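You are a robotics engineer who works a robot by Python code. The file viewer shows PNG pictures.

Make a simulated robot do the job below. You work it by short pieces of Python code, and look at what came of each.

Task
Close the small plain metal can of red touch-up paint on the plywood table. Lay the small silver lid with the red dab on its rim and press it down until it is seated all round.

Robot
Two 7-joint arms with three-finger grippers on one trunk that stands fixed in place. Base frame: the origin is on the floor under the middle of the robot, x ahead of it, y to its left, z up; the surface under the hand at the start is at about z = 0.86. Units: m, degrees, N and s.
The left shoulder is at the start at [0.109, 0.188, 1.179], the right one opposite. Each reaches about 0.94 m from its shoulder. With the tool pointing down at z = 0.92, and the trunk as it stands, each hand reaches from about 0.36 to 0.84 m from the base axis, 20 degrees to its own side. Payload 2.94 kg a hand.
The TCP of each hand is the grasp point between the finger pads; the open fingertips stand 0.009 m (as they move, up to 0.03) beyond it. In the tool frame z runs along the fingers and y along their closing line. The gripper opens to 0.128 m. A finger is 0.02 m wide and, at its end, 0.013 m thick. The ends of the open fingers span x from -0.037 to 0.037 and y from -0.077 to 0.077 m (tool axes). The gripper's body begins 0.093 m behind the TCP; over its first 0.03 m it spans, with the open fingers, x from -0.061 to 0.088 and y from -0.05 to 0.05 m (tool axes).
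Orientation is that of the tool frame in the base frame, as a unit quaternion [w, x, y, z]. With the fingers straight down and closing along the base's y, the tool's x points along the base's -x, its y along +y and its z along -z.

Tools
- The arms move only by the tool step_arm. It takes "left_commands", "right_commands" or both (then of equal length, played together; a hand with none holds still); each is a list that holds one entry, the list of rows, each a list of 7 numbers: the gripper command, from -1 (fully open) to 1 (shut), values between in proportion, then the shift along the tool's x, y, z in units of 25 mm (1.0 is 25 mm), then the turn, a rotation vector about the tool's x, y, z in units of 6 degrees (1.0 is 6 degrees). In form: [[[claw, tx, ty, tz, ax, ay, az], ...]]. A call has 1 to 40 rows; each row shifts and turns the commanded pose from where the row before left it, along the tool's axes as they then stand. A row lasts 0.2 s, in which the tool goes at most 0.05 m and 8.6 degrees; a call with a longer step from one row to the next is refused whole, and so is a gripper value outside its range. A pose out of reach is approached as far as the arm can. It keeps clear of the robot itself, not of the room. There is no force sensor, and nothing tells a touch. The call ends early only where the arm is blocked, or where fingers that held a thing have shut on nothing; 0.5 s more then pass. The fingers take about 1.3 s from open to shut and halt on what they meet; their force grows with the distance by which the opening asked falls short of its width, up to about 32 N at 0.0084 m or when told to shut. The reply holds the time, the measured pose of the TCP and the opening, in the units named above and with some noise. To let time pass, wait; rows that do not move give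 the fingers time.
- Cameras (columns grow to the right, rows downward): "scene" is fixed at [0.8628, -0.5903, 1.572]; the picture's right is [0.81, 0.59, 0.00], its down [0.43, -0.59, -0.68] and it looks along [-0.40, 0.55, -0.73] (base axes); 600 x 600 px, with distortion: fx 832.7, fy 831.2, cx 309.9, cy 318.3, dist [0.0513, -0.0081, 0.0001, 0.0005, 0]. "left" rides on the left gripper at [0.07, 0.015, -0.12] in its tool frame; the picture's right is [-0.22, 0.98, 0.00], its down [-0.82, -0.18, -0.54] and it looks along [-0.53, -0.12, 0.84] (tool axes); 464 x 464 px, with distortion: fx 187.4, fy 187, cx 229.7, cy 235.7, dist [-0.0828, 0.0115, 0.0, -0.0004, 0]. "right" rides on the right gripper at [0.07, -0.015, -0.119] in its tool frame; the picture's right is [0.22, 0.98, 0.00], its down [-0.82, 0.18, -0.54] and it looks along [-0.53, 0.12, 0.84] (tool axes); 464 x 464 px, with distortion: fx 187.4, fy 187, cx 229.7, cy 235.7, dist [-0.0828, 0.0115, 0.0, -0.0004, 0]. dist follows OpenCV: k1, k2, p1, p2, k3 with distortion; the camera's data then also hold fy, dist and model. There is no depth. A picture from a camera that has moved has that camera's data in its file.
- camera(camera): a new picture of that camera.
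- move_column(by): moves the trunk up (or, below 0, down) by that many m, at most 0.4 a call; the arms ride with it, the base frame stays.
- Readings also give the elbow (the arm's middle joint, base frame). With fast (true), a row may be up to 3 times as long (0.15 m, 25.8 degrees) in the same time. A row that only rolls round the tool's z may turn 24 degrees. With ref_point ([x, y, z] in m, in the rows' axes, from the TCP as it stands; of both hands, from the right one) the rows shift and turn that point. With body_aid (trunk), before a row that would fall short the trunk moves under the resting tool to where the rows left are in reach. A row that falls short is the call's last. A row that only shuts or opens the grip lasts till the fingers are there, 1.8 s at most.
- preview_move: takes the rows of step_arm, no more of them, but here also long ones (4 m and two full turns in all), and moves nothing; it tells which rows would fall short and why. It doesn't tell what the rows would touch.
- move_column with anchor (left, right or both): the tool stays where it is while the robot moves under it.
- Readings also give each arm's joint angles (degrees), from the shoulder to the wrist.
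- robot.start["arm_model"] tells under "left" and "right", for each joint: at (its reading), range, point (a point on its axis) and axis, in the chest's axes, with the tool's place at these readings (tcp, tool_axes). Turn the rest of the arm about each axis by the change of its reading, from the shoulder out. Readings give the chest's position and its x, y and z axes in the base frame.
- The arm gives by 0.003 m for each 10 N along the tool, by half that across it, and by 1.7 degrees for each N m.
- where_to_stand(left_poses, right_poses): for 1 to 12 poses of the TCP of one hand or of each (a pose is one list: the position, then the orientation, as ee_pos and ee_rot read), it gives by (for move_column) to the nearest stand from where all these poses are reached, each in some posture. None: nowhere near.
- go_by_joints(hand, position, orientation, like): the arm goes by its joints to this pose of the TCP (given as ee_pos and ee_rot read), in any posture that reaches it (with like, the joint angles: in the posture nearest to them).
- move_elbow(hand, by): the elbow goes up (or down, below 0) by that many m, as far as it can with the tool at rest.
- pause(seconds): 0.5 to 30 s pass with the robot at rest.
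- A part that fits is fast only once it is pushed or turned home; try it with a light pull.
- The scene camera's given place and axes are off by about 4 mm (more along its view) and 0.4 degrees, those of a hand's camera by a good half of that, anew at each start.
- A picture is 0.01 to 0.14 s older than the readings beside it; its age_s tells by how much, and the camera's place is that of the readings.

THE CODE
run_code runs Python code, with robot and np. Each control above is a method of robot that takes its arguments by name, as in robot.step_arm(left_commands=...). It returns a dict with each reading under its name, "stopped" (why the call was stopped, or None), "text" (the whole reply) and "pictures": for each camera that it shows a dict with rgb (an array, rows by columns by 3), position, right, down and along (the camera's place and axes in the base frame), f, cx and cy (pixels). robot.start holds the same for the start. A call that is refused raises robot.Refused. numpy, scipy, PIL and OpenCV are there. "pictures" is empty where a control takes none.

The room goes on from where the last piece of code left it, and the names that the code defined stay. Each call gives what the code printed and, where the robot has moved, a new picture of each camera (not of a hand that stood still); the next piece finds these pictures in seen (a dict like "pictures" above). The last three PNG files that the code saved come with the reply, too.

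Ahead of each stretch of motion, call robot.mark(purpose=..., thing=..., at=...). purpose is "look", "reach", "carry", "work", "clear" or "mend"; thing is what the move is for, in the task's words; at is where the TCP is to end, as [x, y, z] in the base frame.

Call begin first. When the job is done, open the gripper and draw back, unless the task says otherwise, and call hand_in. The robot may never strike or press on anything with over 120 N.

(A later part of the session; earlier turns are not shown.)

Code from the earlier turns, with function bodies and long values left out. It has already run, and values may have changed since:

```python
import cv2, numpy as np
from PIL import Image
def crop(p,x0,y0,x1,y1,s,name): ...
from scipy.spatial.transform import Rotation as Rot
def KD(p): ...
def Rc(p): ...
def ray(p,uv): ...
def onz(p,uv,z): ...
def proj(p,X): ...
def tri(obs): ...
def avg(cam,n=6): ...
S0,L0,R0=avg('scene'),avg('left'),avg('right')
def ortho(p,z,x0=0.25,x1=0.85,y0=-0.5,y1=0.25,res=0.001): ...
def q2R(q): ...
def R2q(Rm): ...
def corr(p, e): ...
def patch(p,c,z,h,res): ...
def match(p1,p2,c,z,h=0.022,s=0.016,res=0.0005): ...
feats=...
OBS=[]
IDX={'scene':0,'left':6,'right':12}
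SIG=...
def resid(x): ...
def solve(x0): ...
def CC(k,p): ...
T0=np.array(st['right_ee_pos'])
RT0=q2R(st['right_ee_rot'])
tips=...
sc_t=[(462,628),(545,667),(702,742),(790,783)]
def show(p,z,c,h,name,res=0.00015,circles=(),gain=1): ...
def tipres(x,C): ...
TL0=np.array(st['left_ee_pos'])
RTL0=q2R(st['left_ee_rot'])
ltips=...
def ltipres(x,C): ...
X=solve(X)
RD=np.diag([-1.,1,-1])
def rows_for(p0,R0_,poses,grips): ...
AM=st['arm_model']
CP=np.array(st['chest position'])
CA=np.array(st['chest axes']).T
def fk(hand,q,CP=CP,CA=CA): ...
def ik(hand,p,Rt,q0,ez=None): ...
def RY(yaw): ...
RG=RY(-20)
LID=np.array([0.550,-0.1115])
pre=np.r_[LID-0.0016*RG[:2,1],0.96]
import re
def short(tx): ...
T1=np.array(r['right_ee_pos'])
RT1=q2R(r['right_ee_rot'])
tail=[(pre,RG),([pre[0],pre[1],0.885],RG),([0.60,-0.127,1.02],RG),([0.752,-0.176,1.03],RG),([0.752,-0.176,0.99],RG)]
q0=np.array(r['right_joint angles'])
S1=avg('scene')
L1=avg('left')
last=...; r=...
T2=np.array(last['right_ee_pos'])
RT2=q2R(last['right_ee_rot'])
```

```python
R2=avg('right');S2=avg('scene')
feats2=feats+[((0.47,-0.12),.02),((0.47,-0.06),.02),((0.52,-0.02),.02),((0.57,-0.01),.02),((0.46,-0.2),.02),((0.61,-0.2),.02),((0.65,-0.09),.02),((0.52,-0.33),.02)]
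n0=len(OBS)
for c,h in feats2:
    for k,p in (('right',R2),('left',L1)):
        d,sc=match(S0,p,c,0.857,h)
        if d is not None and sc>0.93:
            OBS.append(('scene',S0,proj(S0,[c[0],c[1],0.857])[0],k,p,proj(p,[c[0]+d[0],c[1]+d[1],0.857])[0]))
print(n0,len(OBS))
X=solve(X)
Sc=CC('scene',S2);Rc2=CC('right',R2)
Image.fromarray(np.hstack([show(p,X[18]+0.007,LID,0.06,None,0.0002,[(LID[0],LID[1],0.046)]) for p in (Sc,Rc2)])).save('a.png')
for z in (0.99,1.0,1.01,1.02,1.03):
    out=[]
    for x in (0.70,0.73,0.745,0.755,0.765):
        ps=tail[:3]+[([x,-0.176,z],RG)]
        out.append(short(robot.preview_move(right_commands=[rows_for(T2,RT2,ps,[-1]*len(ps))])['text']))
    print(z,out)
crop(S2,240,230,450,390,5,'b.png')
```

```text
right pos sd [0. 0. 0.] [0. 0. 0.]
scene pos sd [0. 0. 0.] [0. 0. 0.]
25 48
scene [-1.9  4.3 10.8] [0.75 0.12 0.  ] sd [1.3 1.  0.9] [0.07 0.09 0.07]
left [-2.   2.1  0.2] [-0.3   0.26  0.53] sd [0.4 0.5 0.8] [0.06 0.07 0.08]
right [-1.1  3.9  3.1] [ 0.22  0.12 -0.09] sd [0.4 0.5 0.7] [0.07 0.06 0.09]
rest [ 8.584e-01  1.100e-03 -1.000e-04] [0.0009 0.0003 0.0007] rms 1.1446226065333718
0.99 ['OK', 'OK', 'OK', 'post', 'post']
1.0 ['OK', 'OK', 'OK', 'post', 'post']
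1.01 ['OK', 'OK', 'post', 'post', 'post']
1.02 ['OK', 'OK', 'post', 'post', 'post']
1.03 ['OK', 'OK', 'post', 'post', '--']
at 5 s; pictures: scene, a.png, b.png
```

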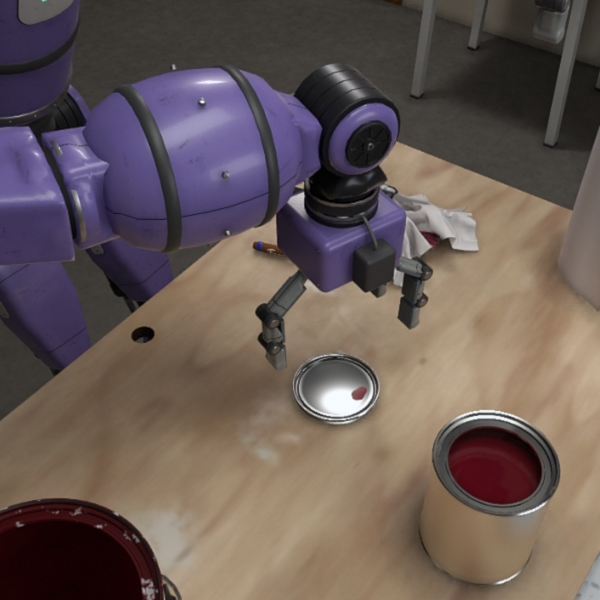

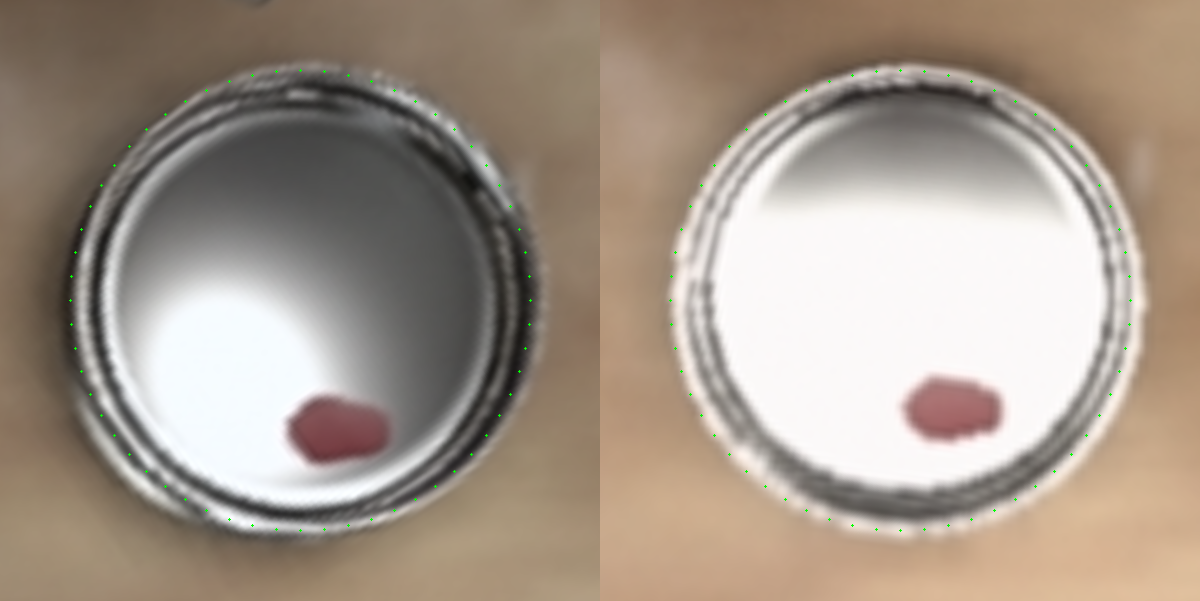

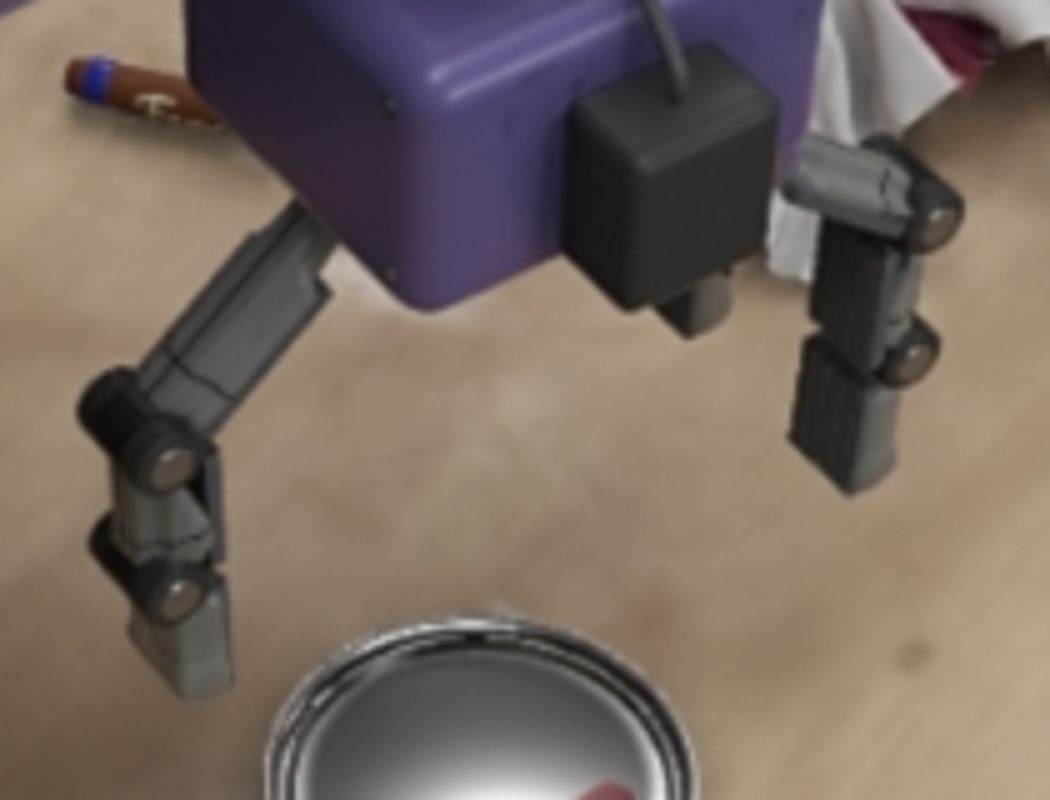

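```python
for yaw in (-110,-80,-50,-20,0,15):
    out=[]
    for v in ([0.56,-0.115,1.02],[0.62,-0.13,1.02],[0.62,-0.18,1.02],[0.65,-0.12,1.02]):
        for z in (1.005,1.02):
            ps=tail[:2]+[(v,RG),([0.754,-0.176,z],RY(yaw))]
            tx=robot.preview_move(right_commands=[rows_for(T2,RT2,ps,[-1]*len(ps))])['text']
            m=re.search(r'short by (\S+)',tx); out.append(m.group(1) if m else 'OK')
    print(yaw,out)
```

```text
-110 ['0.012', '0.006', 'OK', '0.005', 'OK', '0.007', 'OK', 'OK']
-80 ['0.019', '0.028', '0.007', '0.014', '0.006', '0.013', 'OK', '0.011']
-50 ['0.029', '0.02', '0.024', '0.021', '0.008', '0.011', '0.02', '0.01']
-20 ['0.019', '0.031', '0.012', '0.036', '0.011', '0.02', '0.02', '0.027']
0 ['0.028', '0.031', '0.024', '0.024', '0.023', '0.022', '0.029', '0.03']
15 ['0.029', '0.038', '0.026', '0.027', '0.026', '0.027', '0.022', '0.021']
at 5 s; pictures: scene
```

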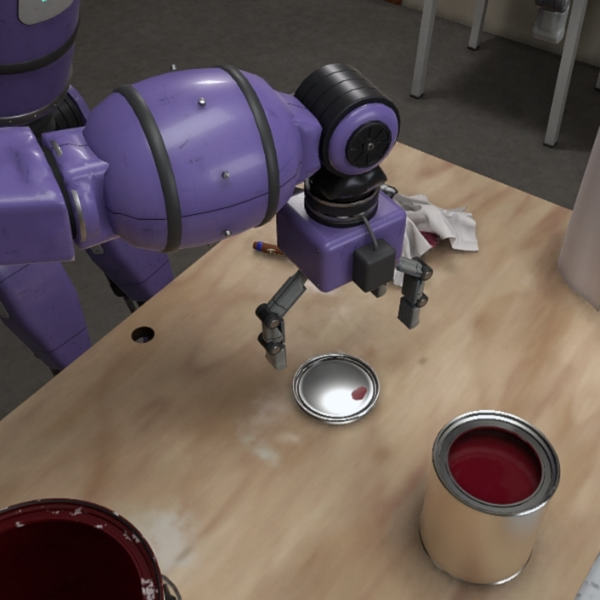

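```python
def jac(q,cp,ca):
    p,Rm,_=fk('right',q,cp,ca);J=np.zeros((6,7))
    for i in range(7):
        d=q.copy();d[i]+=0.01;p2,R2_,_=fk('right',d,cp,ca)
        J[:3,i]=(p2-p)/0.01;J[3:,i]=Rot.from_matrix(R2_@Rm.T).as_rotvec()/0.01
    return p,Rm,J
def follow(q,poses,cp=CP,ca=CA):
    q=q.copy();out=[]
    for pt,Rt in poses:
        for k in range(30,-3,-1):
            p,Rm,J=jac(q,cp,ca)
            e=np.r_[np.array(pt)-p,Rot.from_matrix(Rt@Rm.T).as_rotvec()]/max(k,1)
            q+=np.linalg.pinv(J)@e
        out.append(q.copy())
    return out
qn=np.array(last['right_joint angles'])
for tg in ([0.752,-0.176,0.99],[0.738,-0.176,1.02],[0.752,-0.176,1.02]):
    o=follow(qn,tail[:3]+[(tg,RG)]);print('now',tg,o[2].round(0),o[3].round(1))
for ez in (1.18,1.16,1.14):
    q,e,el=ik('right',pre,RG,qn,ez);o=follow(q,tail[:3]+[([0.752,-0.176,1.02],RG)]);print('elbow',ez,o[2].round(0),o[3].round(1),fk('right',o[1])[2][3].round(3))
for up in (0.02,0.035,0.05):
    cp=CP+np.array([-0.3*up,0,up]);ca=Rot.from_euler('y',-93*up,degrees=True).as_matrix()@CA
    o=follow(qn,tail[:3]+[([0.752,-0.176,1.02],RG)],cp,ca);print('trunk',up,o[2].round(0),o[3].round(1))
```

```text
now [0.752, -0.176, 0.99] [  92.   57.  -63.   94.  -94.   92. -104.] [  98.6   40.2  -65.9   43.3  -96.9   88.5 -136.3]
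now [0.738, -0.176, 1.02] [  92.   57.  -63.   94.  -94.   92. -104.] [  99.3   44.3  -65.1   51.3  -95.9   91.3 -132.2]
now [0.752, -0.176, 1.02] [  92.   57.  -63.   94.  -94.   92. -104.] [ 100.7   41.2  -65.5   44.2  -96.3   91.  -135.9]
elbow 1.18 [  86.   54.  -53.   93.  -99.   99. -105.] [  98.1   39.8  -57.    44.1 -103.6   94.1 -136.5] [ 0.359 -0.391  1.145]
elbow 1.16 [  83.   52.  -48.   93. -102.  102. -105.] [  96.8   39.   -52.7   44.  -107.4   95.7 -136.9] [ 0.353 -0.387  1.127]
elbow 1.14 [  81.   50.  -43.   93. -106.  105. -106.] [  95.7   38.   -48.5   44.  -111.2   97.2 -137.5] [ 0.346 -0.382  1.108]
trunk 0.02 [  90.   56.  -65.   92.  -95.   90. -105.] [  98.4   38.4  -66.5   39.9  -96.2   88.9 -138.1]
trunk 0.035 [  88.   55.  -66.   90.  -96.   89. -106.] [  96.7   35.9  -67.1   35.8  -96.2   87.3 -140.2]
trunk 0.05 [  86.   53.  -67.   89.  -97.   87. -107.] [  95.2   32.9  -67.8   30.8  -96.    85.7 -142.8]
at 5 s; pictures: none, as the robot has not moved
```

```python
# per-picture pose errors (base frame shift + rotation about the TCP)
POSES={'R0':(R0,T0,RT0),'L0':(L0,TL0,RTL0),'L1':(L1,np.array([0.6521,0.0834,1.2515]),RD),'R2':(R2,T2,RT2)}
NB=21
def pe(x,name):
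    i=NB+6*list(POSES).index(name); return x[i:i+3],Rot.from_rotvec(x[i+3:i+6]).as_matrix()
def toolpose(x,name):
    d,dR=pe(x,name); _,T,Rt=POSES[name]; return T+d,dR@Rt
def camx(x,k,p):
    q=corr(p,x[IDX[k]:IDX[k]+6])
    for name,(pp,T,Rt) in POSES.items():
        if pp is p:
            d,dR=pe(x,name); q['position']=T+d+dR@(q['position']-T)
            for a in ('right','down','along'): q[a]=dR@q[a]
    return q
def tipX(x,tx,sg):
    return np.array([{0.037:0.0365,0.017:0.0175,0.01:0.0095}[abs(tx)]*np.sign(tx),sg*(0.064+x[19]),0.0085+x[20]])
TIPOBS=[('R0','right',R0,k,uv) for k,uv in tips.items()]+[('L0','left',L0,k,uv) for k,uv in ltips.items()]
TIPOBS+=[('R0','scene',S0,k,np.array(s)/5-.5) for k,s in zip(tips,sc_t)]
TIPOBS+=[('R2','scene',S0,k,np.array(s)/5-.5+[240,230]) for k,s in [((0.017,1),(690,339)),((-0.017,1),(788,438)),((-0.037,1),(850,496)),((-0.01,-1),(235,684))]]
def resid(x):
    n=len(POSES)
    r=[x[:18]/SIG,[(x[18]-0.86)/0.004,x[19]/0.001,x[20]/0.0007],x[NB:NB+6*n]/np.tile([.0005]*3+[np.radians(.08)]*3,n)]
    cache={}
    def C(k,p):
        if id(p) not in cache: cache[id(p)]=camx(x,k,p)
        return cache[id(p)]
    G={}
    for k1,p1,u1,k2,p2,u2 in OBS: G.setdefault((id(p1),id(p2)),[k1,p1,k2,p2,[],[]]); G[(id(p1),id(p2))][4].append(u1);G[(id(p1),id(p2))][5].append(u2)
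    for k1,p1,k2,p2,u1,u2 in G.values():
        r.append((onz(C(k1,p1),u1,x[18])-onz(C(k2,p2),u2,x[18]))[:,:2].ravel()/0.0003)
    for name,k,p,key,uv in TIPOBS:
        T,Rt=toolpose(x,name); r.append((proj(C(k,p),T+Rt@tipX(x,*key))[0]-uv)/0.6)
    return np.concatenate(r)
X=solve(np.r_[X[:21],np.zeros(6*len(POSES))])
def CC(k,p): return camx(X,k,p)
print(resid(X)[-40:].round(1))
Sc=CC('scene',S2);Rc2=CC('right',R2)
Image.fromarray(np.hstack([show(p,X[18]+0.007,LID,0.06,None,0.0002,[(LID[0],LID[1],0.0465)]) for p in (Sc,Rc2)])).save('a.png')
def redc(p,c,h):
    a=p['rgb'][c[1]-h:c[1]+h,c[0]-h:c[0]+h].astype(float); m=(a[...,0]-a[...,1]); w=np.clip((m-15)/25,0,1); w[a[...,2]<a[...,1]-8]=0
    yy,xx=np.mgrid[c[1]-h:c[1]+h,c[0]-h:c[0]+h]; return np.array([(w*xx).sum(),(w*yy).sum()])/w.sum()
print('dab',tri([(Sc,redc(S2,(359,393),11)),(Rc2,redc(R2,(243,202),10))]))
```

```text
scene [-0.6  4.3 12.3] [ 0.77  0.   -0.18] sd [1.2 1.  1.2] [0.05 0.08 0.06]
left [-1.2  2.8  2.5] [-0.02  0.08  0.2 ] sd [0.3 0.5 0.8] [0.08 0.09 0.09]
right [-1.7  3.   3.1] [-0.04  0.19 -0.25] sd [0.3 0.5 0.7] [0.1  0.09 0.09]
rest [ 8.597e-01  6.000e-04 -1.000e-04 -1.000e-04 -4.000e-04 -5.000e-04
  8.000e-04  7.000e-04 -4.000e-04 -4.000e-04 -1.000e-04 -1.000e-04
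 -3.000e-04  1.000e-04 -1.800e-03  4.000e-04  6.000e-04  1.000e-04
  1.400e-03 -1.000e-04  9.000e-04  2.000e-04  0.000e+00  6.000e-04
 -3.000e-04 -5.000e-04  4.000e-04] [0.0009 0.0002 0.0007 0.0004 0.0005 0.0004 0.0013 0.0013 0.0011 0.0004
 0.0004 0.0004 0.0012 0.0012 0.0012 0.0005 0.0005 0.0004 0.0012 0.0011
 0.0011 0.0004 0.0004 0.0005 0.0013 0.0013 0.0012] rms 0.8721126912529763
[-0.1 -0.9  0.2 -0.4 -0.5 -1.  -0.1 -0.4 -0.1  0.2  0.2  3.9 -0.6 -0.1
  0.3 -0.1 -0.2  0.3 -0.1 -0.8  0.6  1.2 -0.9  0.1  0.2 -0.1  0.1  0.
  0.1 -0.2  0.1  0.  -0.9 -0.3  1.4  0.2  0.4 -0.2 -0.2  0.1]
dab (array([ 0.57394091, -0.10135318,  0.86192828]), [array([-0.1,  0. ]), array([0.1, 0.1])])
at 5 s; pictures: a.png
```

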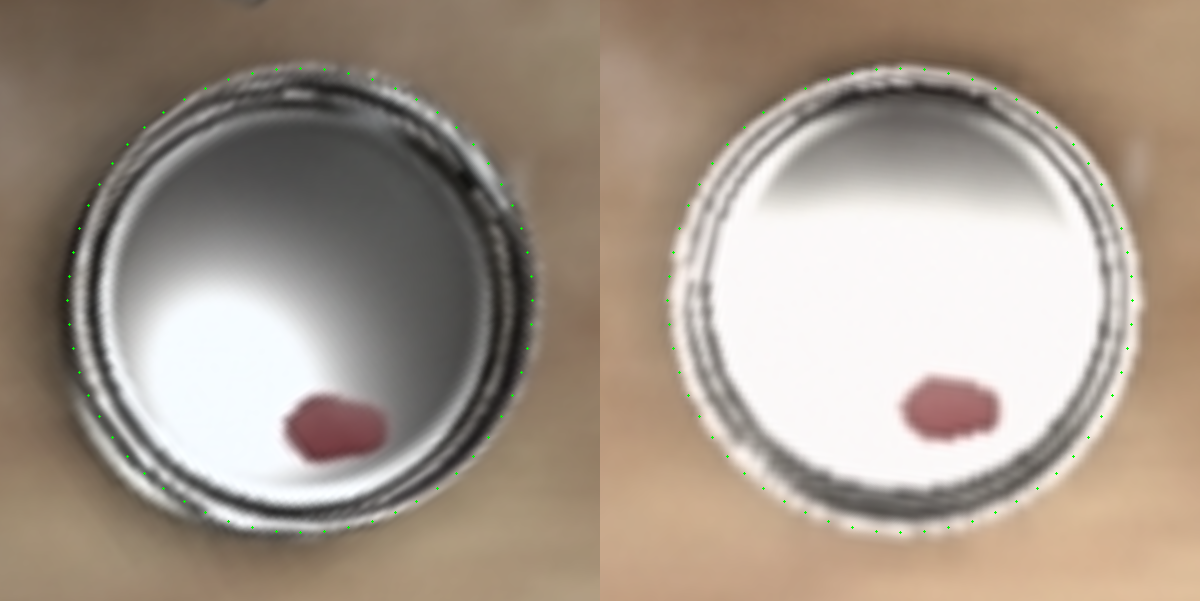

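```python
LID=np.array([0.5498,-0.1107])
def G(o): return float(np.clip(1-2*o/0.128,-1,1))
def ease(n): 
    s=np.arange(1,n+1)/n; return s*s*(3-2*s)
tgt=np.r_[LID-0.0016*RG[:2,1],0.892]
n=6
ps=[(T2+(tgt-T2)*s,RG) for s in ease(n)]
gr=[G(o) for o in (0.120,0.112,0.104,0.104,0.104,0.104)]
robot.mark(purpose='reach',thing='small silver lid with the red dab',at=[float(tgt[0]),float(tgt[1]),0.886])
r=robot.step_arm(right_commands=[rows_for(T2,RG,ps,gr)]);print(r['text'],tgt);last=r
T3=np.array(r['right_ee_pos']);RT3=q2R(r['right_ee_rot'])
R3=avg('right');S3=avg('scene')
crop(R3,120,150,350,310,5,'a.png');crop(S3,250,300,430,450,6,'b.png')
```

```text
t: 7.0
left_ee_pos: [0.6505, 0.0832, 1.2523]
left_ee_rot: [-0.001, 0.0, 1.0, -0.001]
left_opening: 0.1281
left_joint angles: [118.8, 48.8, -64.3, 67.8, -82.3, 108.9, -131.9]
left_elbow: [0.4175, 0.299, 1.3761]
right_ee_pos: [0.5477, -0.1094, 0.89]
right_ee_rot: [-0.001, 0.174, 0.985, 0.0]
right_opening: 0.1041
right_joint angles: [81.4, 54.5, -68.6, 100.1, -104.8, 82.2, -96.6]
right_elbow: [0.3724, -0.3917, 1.1827]
right joints allow a turn about the tool's z of: [290.0, -70.0]
trunk travel left (down, up): [-0.474, 0.073]
chest position: [0.0328, 0.0007, 1.2679]
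chest axes: [[0.9316, 0.0, -0.3636], [0.0, 1.0, 0.0], [0.3636, 0.0, 0.9316]] [ 0.54925277 -0.11220351  0.892     ]
right pos sd [0. 0. 0.] [0. 0. 0.]
scene pos sd [0. 0. 0.] [0. 0. 0.]
at 7 s; pictures: scene, right, a.png, b.png
```

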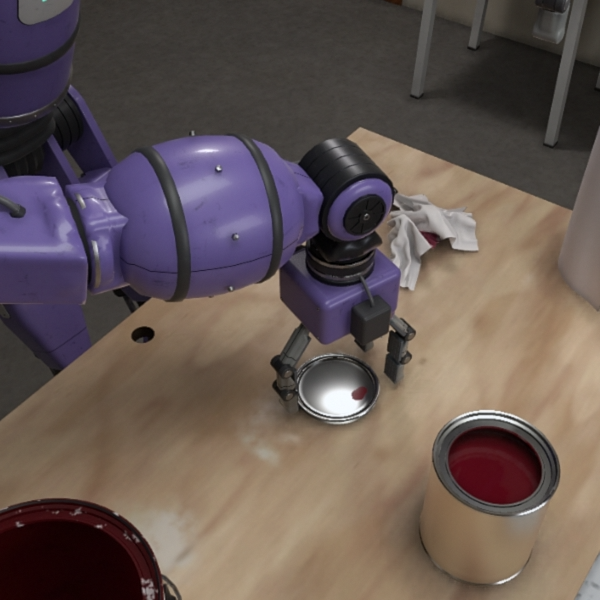

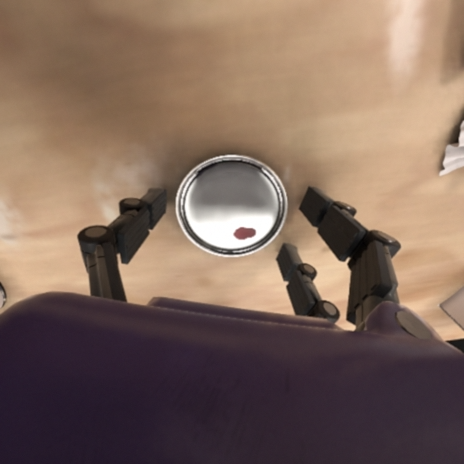

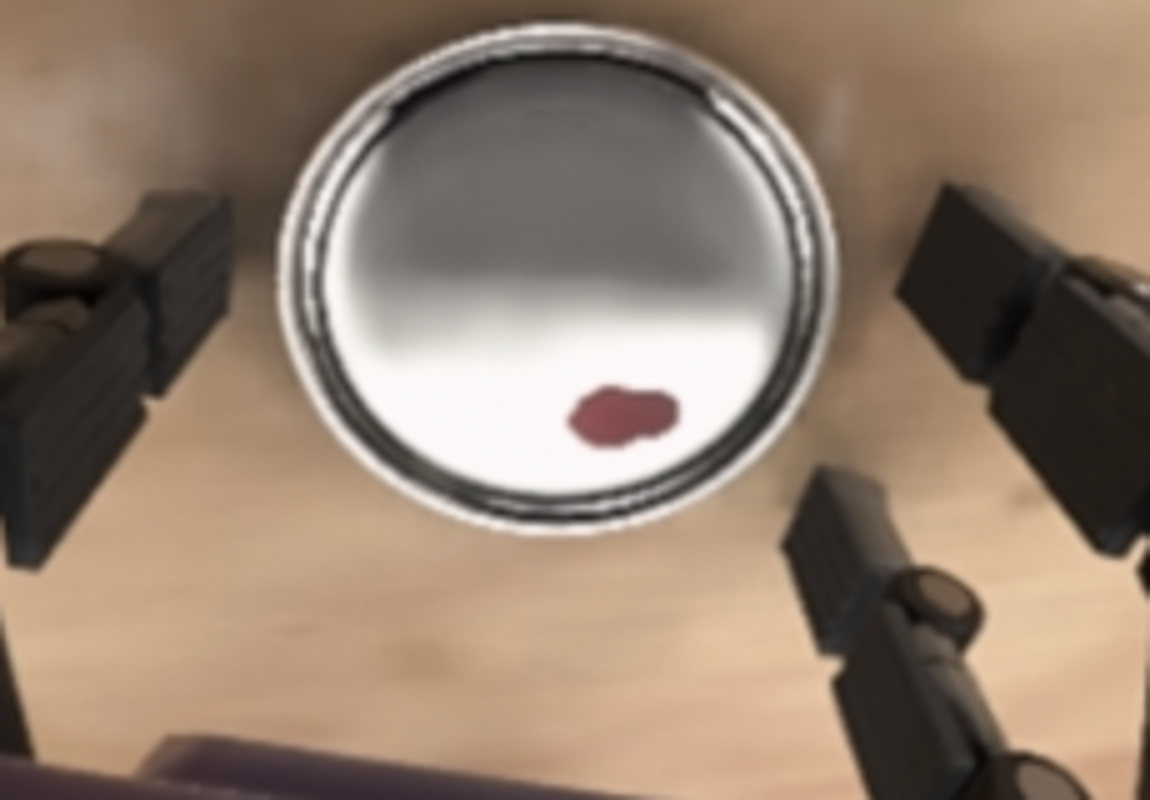

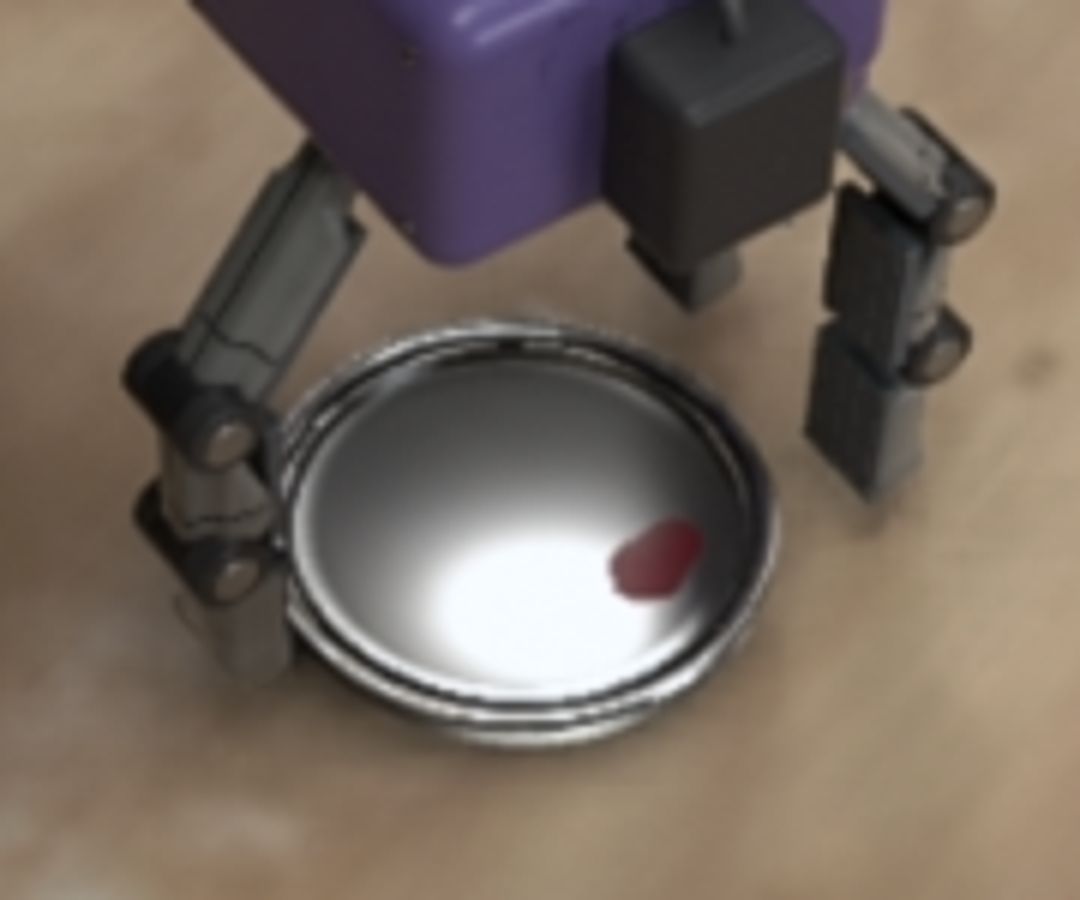

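```python
CMD=pre+(tgt-T2)
POSES['R3']=(R3,T3,RT3)
n0=len(OBS)
for c,h in feats2:
    d,sc=match(S0,R3,c,0.857,h)
    if d is not None and sc>0.93:
        OBS.append(('scene',S0,proj(S0,[c[0],c[1],0.857])[0],'right',R3,proj(R3,[c[0]+d[0],c[1]+d[1],0.857])[0]))
print(len(OBS)-n0)
X=solve(np.r_[X,np.zeros(6)])
Sc=CC('scene',S3);Rc3=CC('right',R3);Tt,Rt=toolpose(X,'R3');print('TCP',Tt,'cmd',CMD)
t3=[(947,181),(894,291),(818,465),(780,545),(233,195),(230,315)]
t3=[np.array(u)/5-.5+[120,150] for u in t3]
s3=[(624,243),(691,313),(805,434),(871,503),None,(293,662)]
for u,s in zip(t3,s3):
    if s is None: continue
    Xw,e=tri([(Rc3,u),(Sc,np.array(s)/6-.5+[250,300])]);print(Xw.round(4),((Xw-Tt)@Rt*1000).round(1),e)
print('dab',tri([(Sc,redc(S2,(359,393),11)),(Rc3,redc(R3,(244,233),13))]))
Image.fromarray(np.hstack([show(p,X[18]+0.007,LID,0.06,None,0.0002,[(LID[0],LID[1],0.0465)]) for p in (Sc,Rc3)])).save('a.png')
print('lid in tool',((np.r_[LID,X[18]+0.007]-Tt)@Rt*1000).round(1))
```

```text
1
scene [-0.5  4.3 12.3] [ 0.77 -0.   -0.18] sd [1.2 1.  1.2] [0.05 0.08 0.06]
left [-1.2  2.8  2.5] [-0.02  0.09  0.21] sd [0.3 0.5 0.8] [0.08 0.08 0.08]
right [-1.7  3.   3. ] [-0.03  0.19 -0.24] sd [0.3 0.5 0.7] [0.1  0.09 0.09]
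rest [ 8.594e-01  7.000e-04 -1.000e-04 -2.000e-04 -3.000e-04 -6.000e-04
  8.000e-04  8.000e-04 -2.000e-04 -5.000e-04 -0.000e+00 -1.000e-04
 -2.000e-04  0.000e+00 -1.800e-03  4.000e-04  7.000e-04  1.000e-04
  1.400e-03 -1.000e-04  9.000e-04  2.000e-04  2.000e-04  5.000e-04
 -2.000e-04 -4.000e-04  5.000e-04  0.000e+00 -5.000e-04  2.000e-04
 -2.000e-04 -1.000e-04 -3.000e-04] [0.0009 0.0002 0.0007 0.0004 0.0004 0.0004 0.0013 0.0013 0.0011 0.0004
 0.0004 0.0004 0.0012 0.0012 0.0012 0.0005 0.0005 0.0004 0.0012 0.0011
 0.0011 0.0003 0.0003 0.0004 0.0012 0.0013 0.0012 0.0004 0.0004 0.0004
 0.0014 0.0014 0.0014] rms 0.859079919451783
TCP [ 0.54770975 -0.10994178  0.89017381] cmd [ 0.54870554 -0.11070702  0.8911    ]
[ 0.5318 -0.0493  0.8731] [35.7 51.5 17.1] [array([-0.2, -0.1]), array([ 0.1, -0.1])]
[ 0.5503 -0.0552  0.8708] [16.3 52.3 19.4] [array([0.2, 0.1]), array([-0.1,  0.1])]
[ 0.583  -0.0671  0.8707] [-18.5  52.4  19.4] [array([-0.1, -0.1]), array([ 0.1, -0.1])]
[ 0.601  -0.0737  0.8706] [-37.7  52.3  19.5] [array([-0., -0.]), array([ 0., -0.])]
[ 0.5398 -0.1629  0.8712] [-10.8 -52.4  19. ] [array([-0.7, -0.5]), array([ 0.6, -0. ])]
dab (array([ 0.57398095, -0.10121895,  0.8618111 ]), [array([-0.1,  0. ]), array([0.1, 0.1])])
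lid in tool [-2.3  0.  23.7]
at 7 s; pictures: a.png
```

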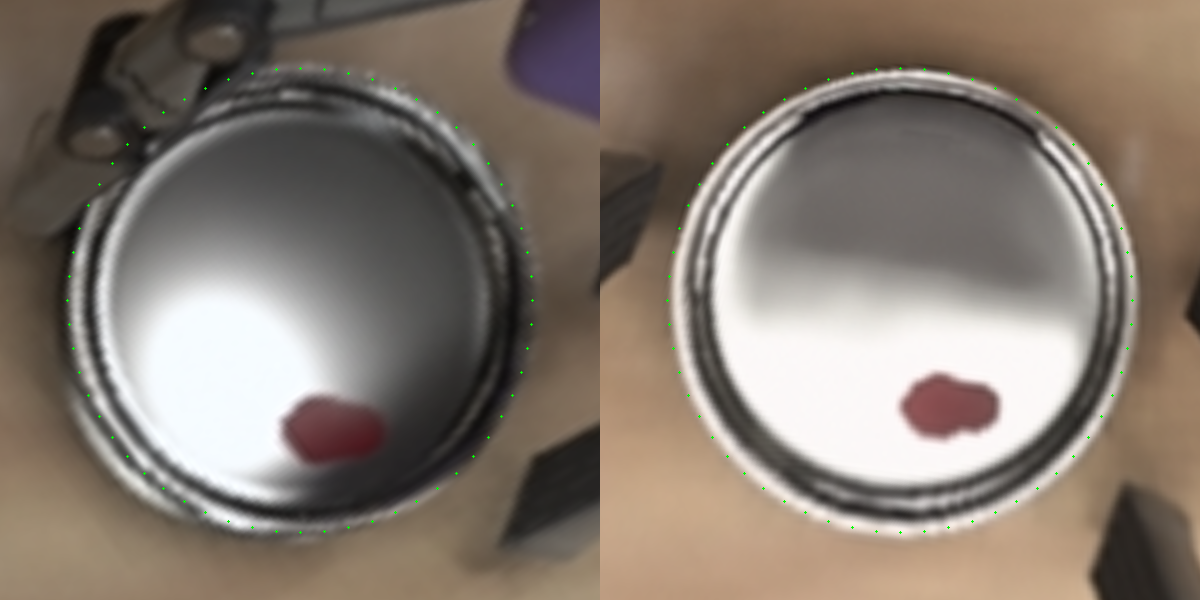

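```python
def go(pts,grips,Rs=None):
    global CMD,RCMD,last
    Rs=Rs or [RCMD]*len(pts)
    r=robot.step_arm(right_commands=[rows_for(CMD,RCMD,list(zip(pts,Rs)),grips)])
    CMD=np.array(pts[-1],float);RCMD=Rs[-1];last=r
    print('stopped',r['stopped']);print('\n'.join(l for l in r['text'].split('\n') if not l.startswith('left')));print('cmd',CMD.round(4))
    return r
RCMD=RG
g1=CMD+RG@np.array([-0.0022,-0.0009,0.0052])
robot.mark(purpose='reach',thing='small silver lid with the red dab',at=[float(a) for a in g1])
r=go([CMD+(g1-CMD)*0.6,g1,g1,g1],[G(.104),G(.104),G(.100),G(.085)])
T4=np.array(r['right_ee_pos']);RT4=q2R(r['right_ee_rot'])
R4=avg('right');S4=avg('scene')
crop(R4,120,150,350,310,5,'a.png');crop(S4,250,300,430,450,6,'b.png')
```

```text
stopped None
t: 8.9
right_ee_pos: [0.5517, -0.1121, 0.8848]
right_ee_rot: [-0.001, 0.175, 0.985, 0.0]
right_opening: 0.0909
right_joint angles: [81.1, 54.4, -68.7, 99.4, -105.0, 81.7, -97.2]
right_elbow: [0.3725, -0.3964, 1.1816]
right joints allow a turn about the tool's z of: [290.0, -70.0]
trunk travel left (down, up): [-0.474, 0.073]
chest position: [0.0327, 0.0007, 1.2679]
chest axes: [[0.9316, 0.0, -0.3636], [0.0, 1.0, 0.0], [0.3636, 0.0, 0.9316]]
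cmd [ 0.5505 -0.1123  0.8859]
right pos sd [0. 0. 0.] [0. 0. 0.]
scene pos sd [0. 0. 0.] [0. 0. 0.]
at 9 s; pictures: scene, right, a.png, b.png
```

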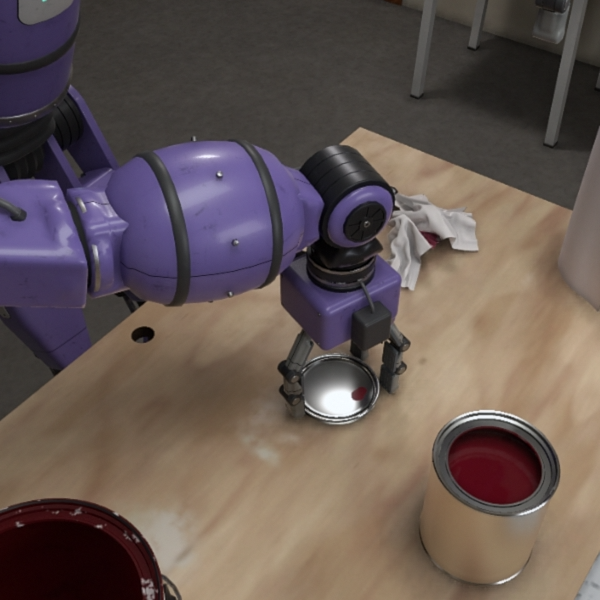

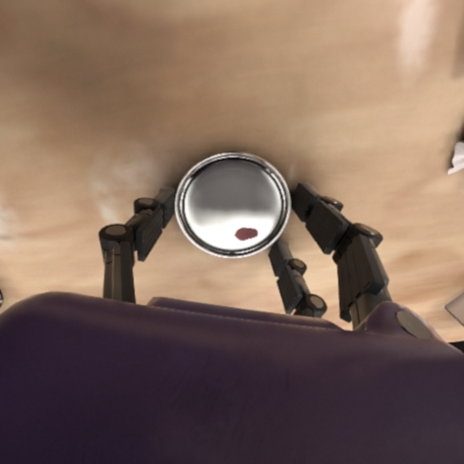

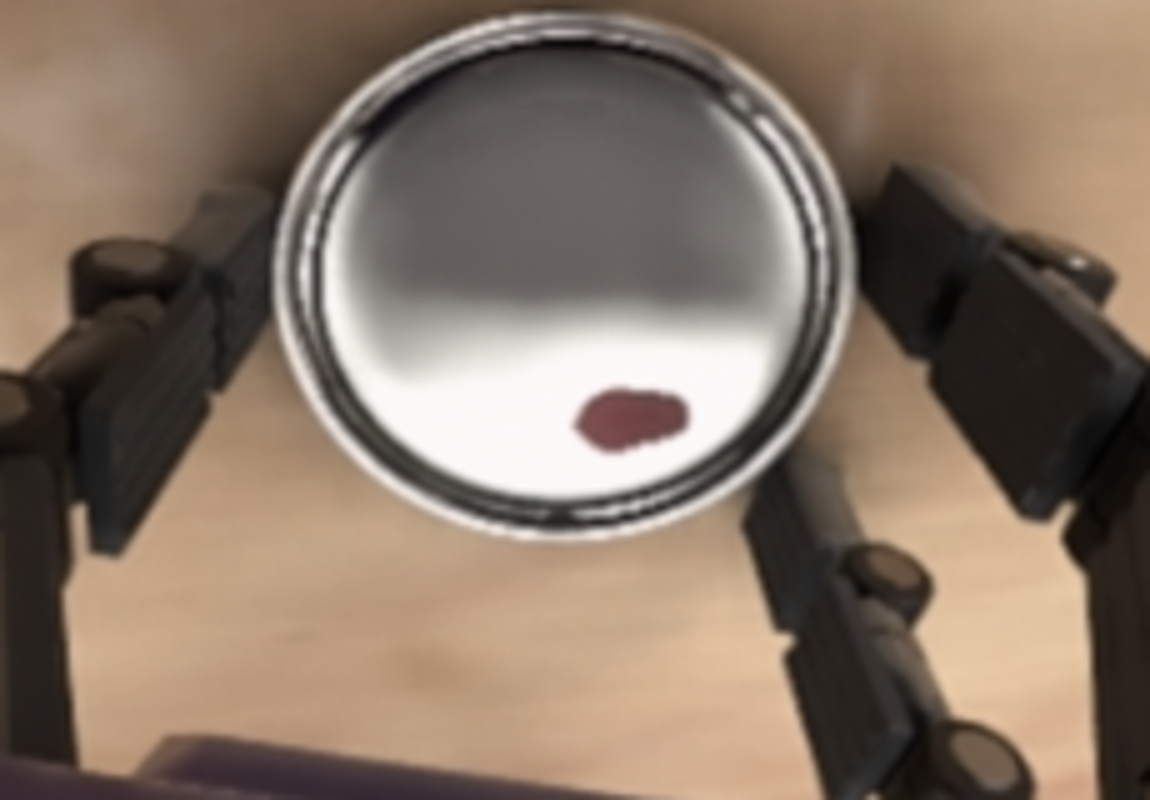

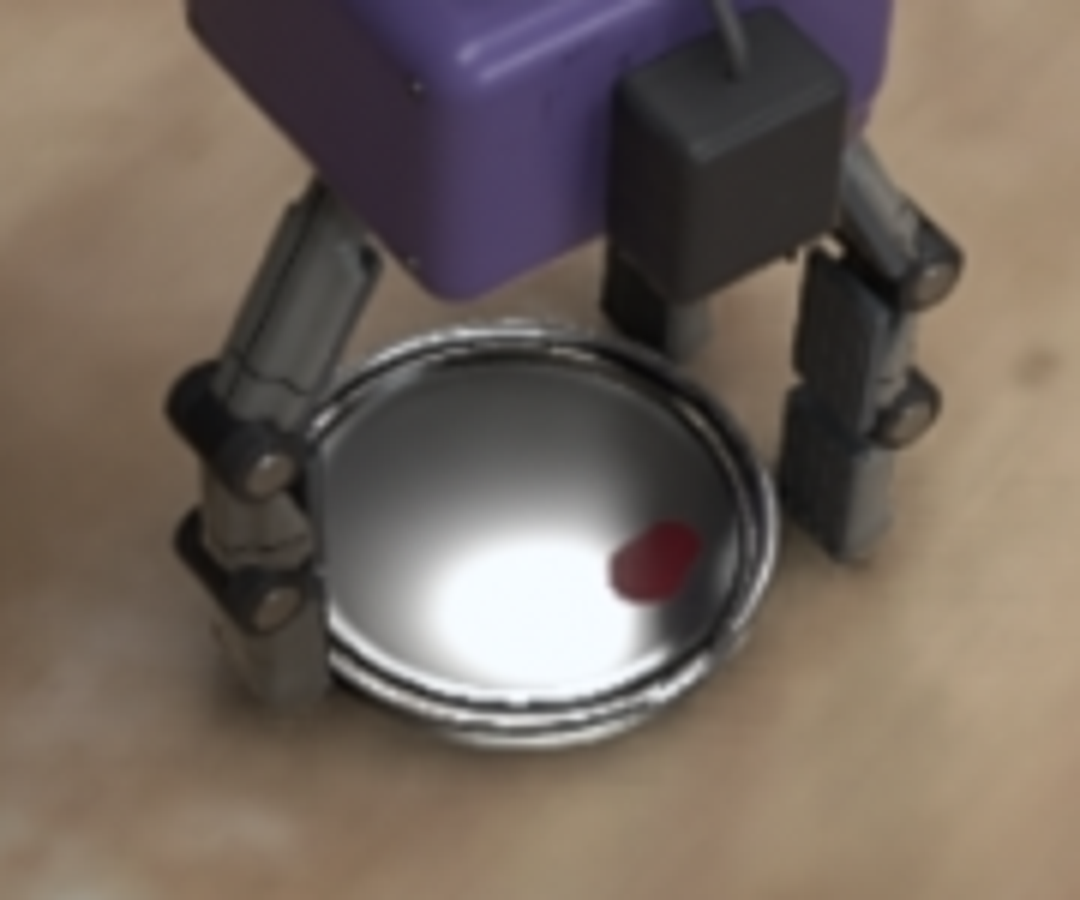

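```python
Sc=CC('scene',S4)
CAN=np.array([0.7515,-0.1755])
ims=[show(Sc,0.8605,CAN,0.06,None,0.0002,[(CAN[0],CAN[1],0.0522)]),show(Sc,0.981,CAN,0.06,None,0.0002,[(CAN[0],CAN[1],0.0522),(CAN[0],CAN[1],0.038)])]
Image.fromarray(np.hstack(ims)).save('a.png')
ims=[show(CC('left',L1),0.981,CAN,0.06,None,0.0003,[(CAN[0],CAN[1],0.0522)]),show(CC('left',L0),0.981,CAN,0.06,None,0.0003,[(CAN[0],CAN[1],0.0522)]),show(CC('left',L0),0.8605,CAN,0.06,None,0.0003,[(CAN[0],CAN[1],0.0522)]),show(CC('right',R2),0.8605,CAN,0.06,None,0.0003,[(CAN[0],CAN[1],0.0522)])]
Image.fromarray(np.hstack(ims)).save('b.png')
def bez(Ps,ss):
    Ps=np.array(Ps,float);out=[]
    for s in ss:
        Q=Ps
        while len(Q)>1: Q=Q[:-1]*(1-s)+Q[1:]*s
        out.append(Q[0])
    return out
for xe in (0.751,0.74,0.73,0.72):
    e=np.array([xe,-0.177+(0.751-xe)*0.32,1.022])
    pts=bez([CMD,CMD+[0,0,0.135],[0.58,-0.122,1.03],e],ease(14))
    print(xe,robot.preview_move(right_commands=[rows_for(CMD,RG,[(p,RG) for p in pts],[G(.085)]*14)])['text'])
print(np.round(pts,3))
```

```text
0.751 right hand would fall short: row 13 (row 13: the arm would meet the robot's body; short by 0.021 m and 0.0 degrees; another posture of the arm reaches the last pose; with body_aid the robot looks for a place from which the rows are in reach)
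0.74 right hand would fall short: row 13 (row 13: the arm would meet the robot's body; short by 0.009 m and 0.0 degrees; another posture of the arm reaches the last pose; with body_aid the robot looks for a place from which the rows are in reach)
0.73 every row is in reach
0.72 every row is in reach
[[ 0.55  -0.112  0.892]
 [ 0.551 -0.112  0.907]
 [ 0.552 -0.113  0.929]
 [ 0.555 -0.114  0.952]
 [ 0.56  -0.115  0.975]
 [ 0.569 -0.118  0.993]
 [ 0.583 -0.123  1.008]
 [ 0.601 -0.129  1.017]
 [ 0.624 -0.136  1.022]
 [ 0.649 -0.144  1.024]
 [ 0.675 -0.153  1.024]
 [ 0.698 -0.16   1.023]
 [ 0.714 -0.165  1.022]
 [ 0.72  -0.167  1.022]]
at 9 s; pictures: scene, a.png, b.png
```

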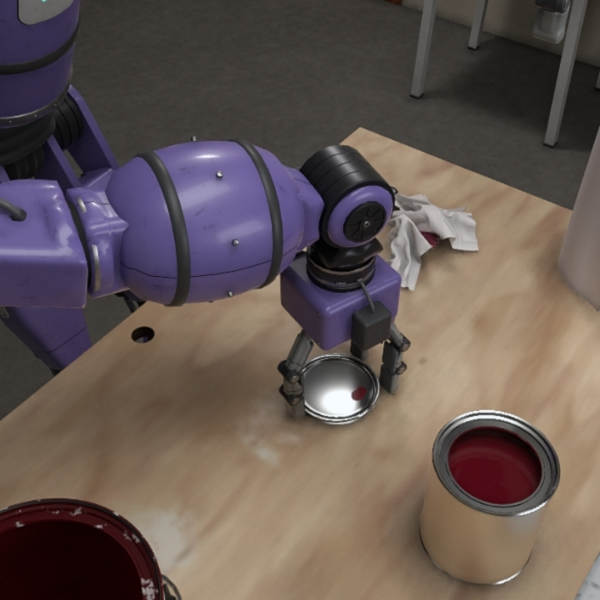

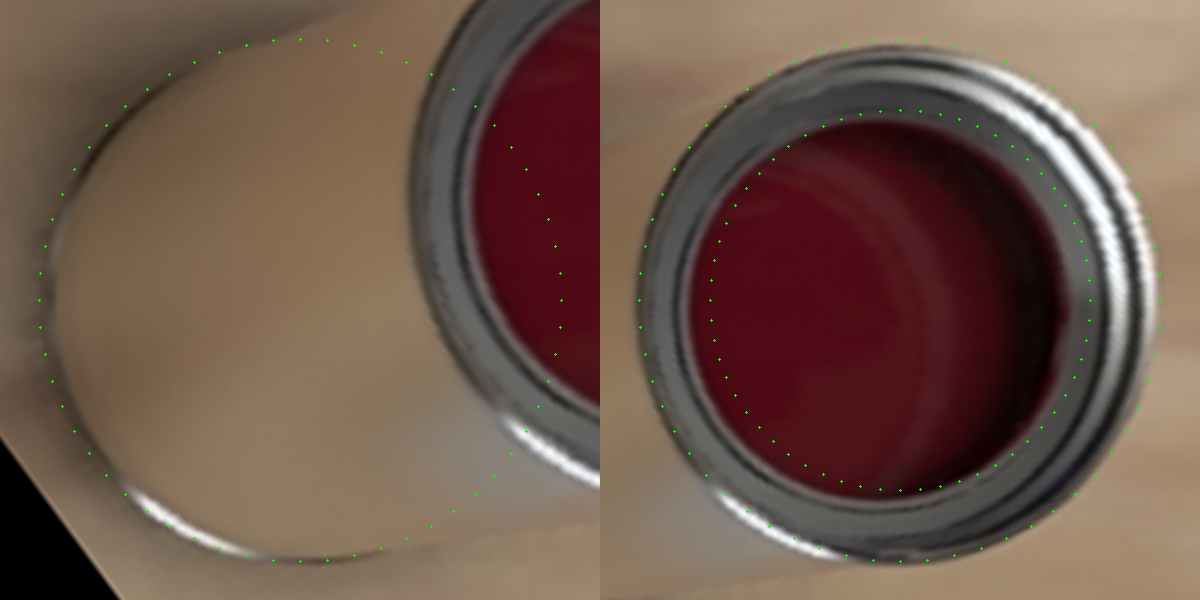

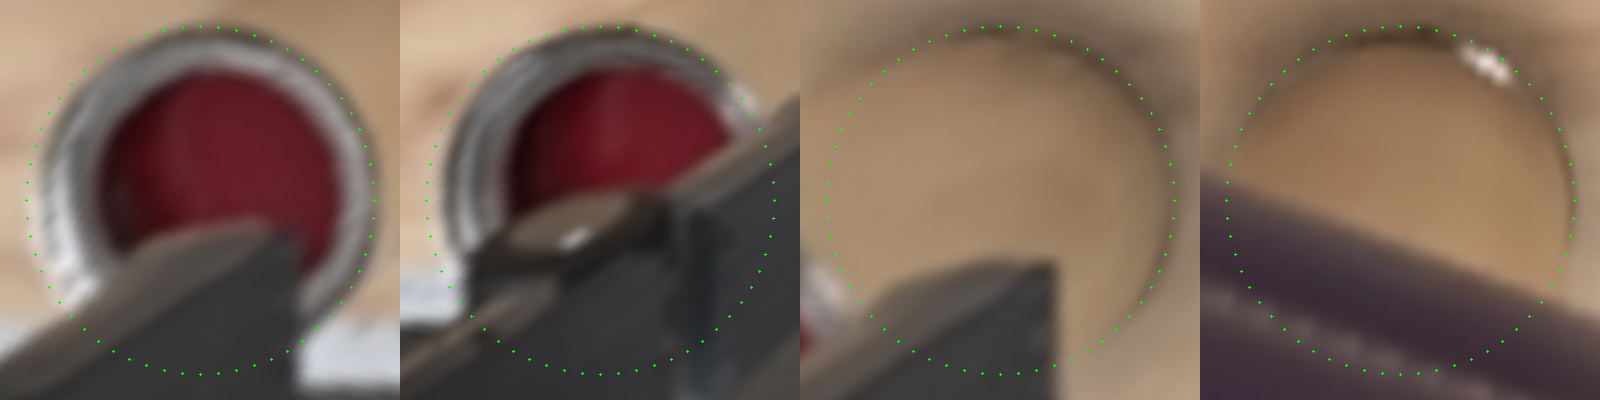

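```python
CAN=np.array([0.7523,-0.1746]); GH=G(.085)
robot.mark(purpose='carry',thing='small silver lid with the red dab',at=[0.752,-0.176,1.004])
e=np.array([0.70,-0.160,1.024])
pts=bez([CMD,CMD+[0,0,0.13],[0.575,-0.12,1.03],e],ease(13))
r=go(pts,[GH]*13)
T5=np.array(r['right_ee_pos']);RT5=q2R(r['right_ee_rot'])
R5=avg('right');S5=avg('scene')
crop(R5,120,140,350,320,5,'a.png');crop(S5,380,330,580,530,5,'b.png')
print(robot.preview_move(right_commands=[rows_for(CMD,RG,[([0.754,-0.176,1.015],RG),([0.754,-0.176,1.0],RG)],[GH]*2)])['text'])
```

```text
stopped None
t: 12.0
right_ee_pos: [0.6997, -0.159, 1.0234]
right_ee_rot: [-0.001, 0.175, 0.985, -0.001]
right_opening: 0.0904
right_joint angles: [91.8, 46.8, -53.4, 66.5, -103.2, 97.8, -123.3]
right_elbow: [0.4116, -0.3329, 1.2255]
right joints allow a turn about the tool's z of: [300.0, -50.0]
trunk travel left (down, up): [-0.474, 0.073]
chest position: [0.0326, 0.0006, 1.268]
chest axes: [[0.9317, 0.0001, -0.3633], [0.0, 1.0, 0.0001], [0.3633, 0.0, 0.9317]]
cmd [ 0.7   -0.16   1.024]
right pos sd [0. 0. 0.] [0. 0. 0.]
scene pos sd [0. 0. 0.] [0. 0. 0.]
every row is in reach
at 12 s; pictures: scene, right, a.png, b.png
```

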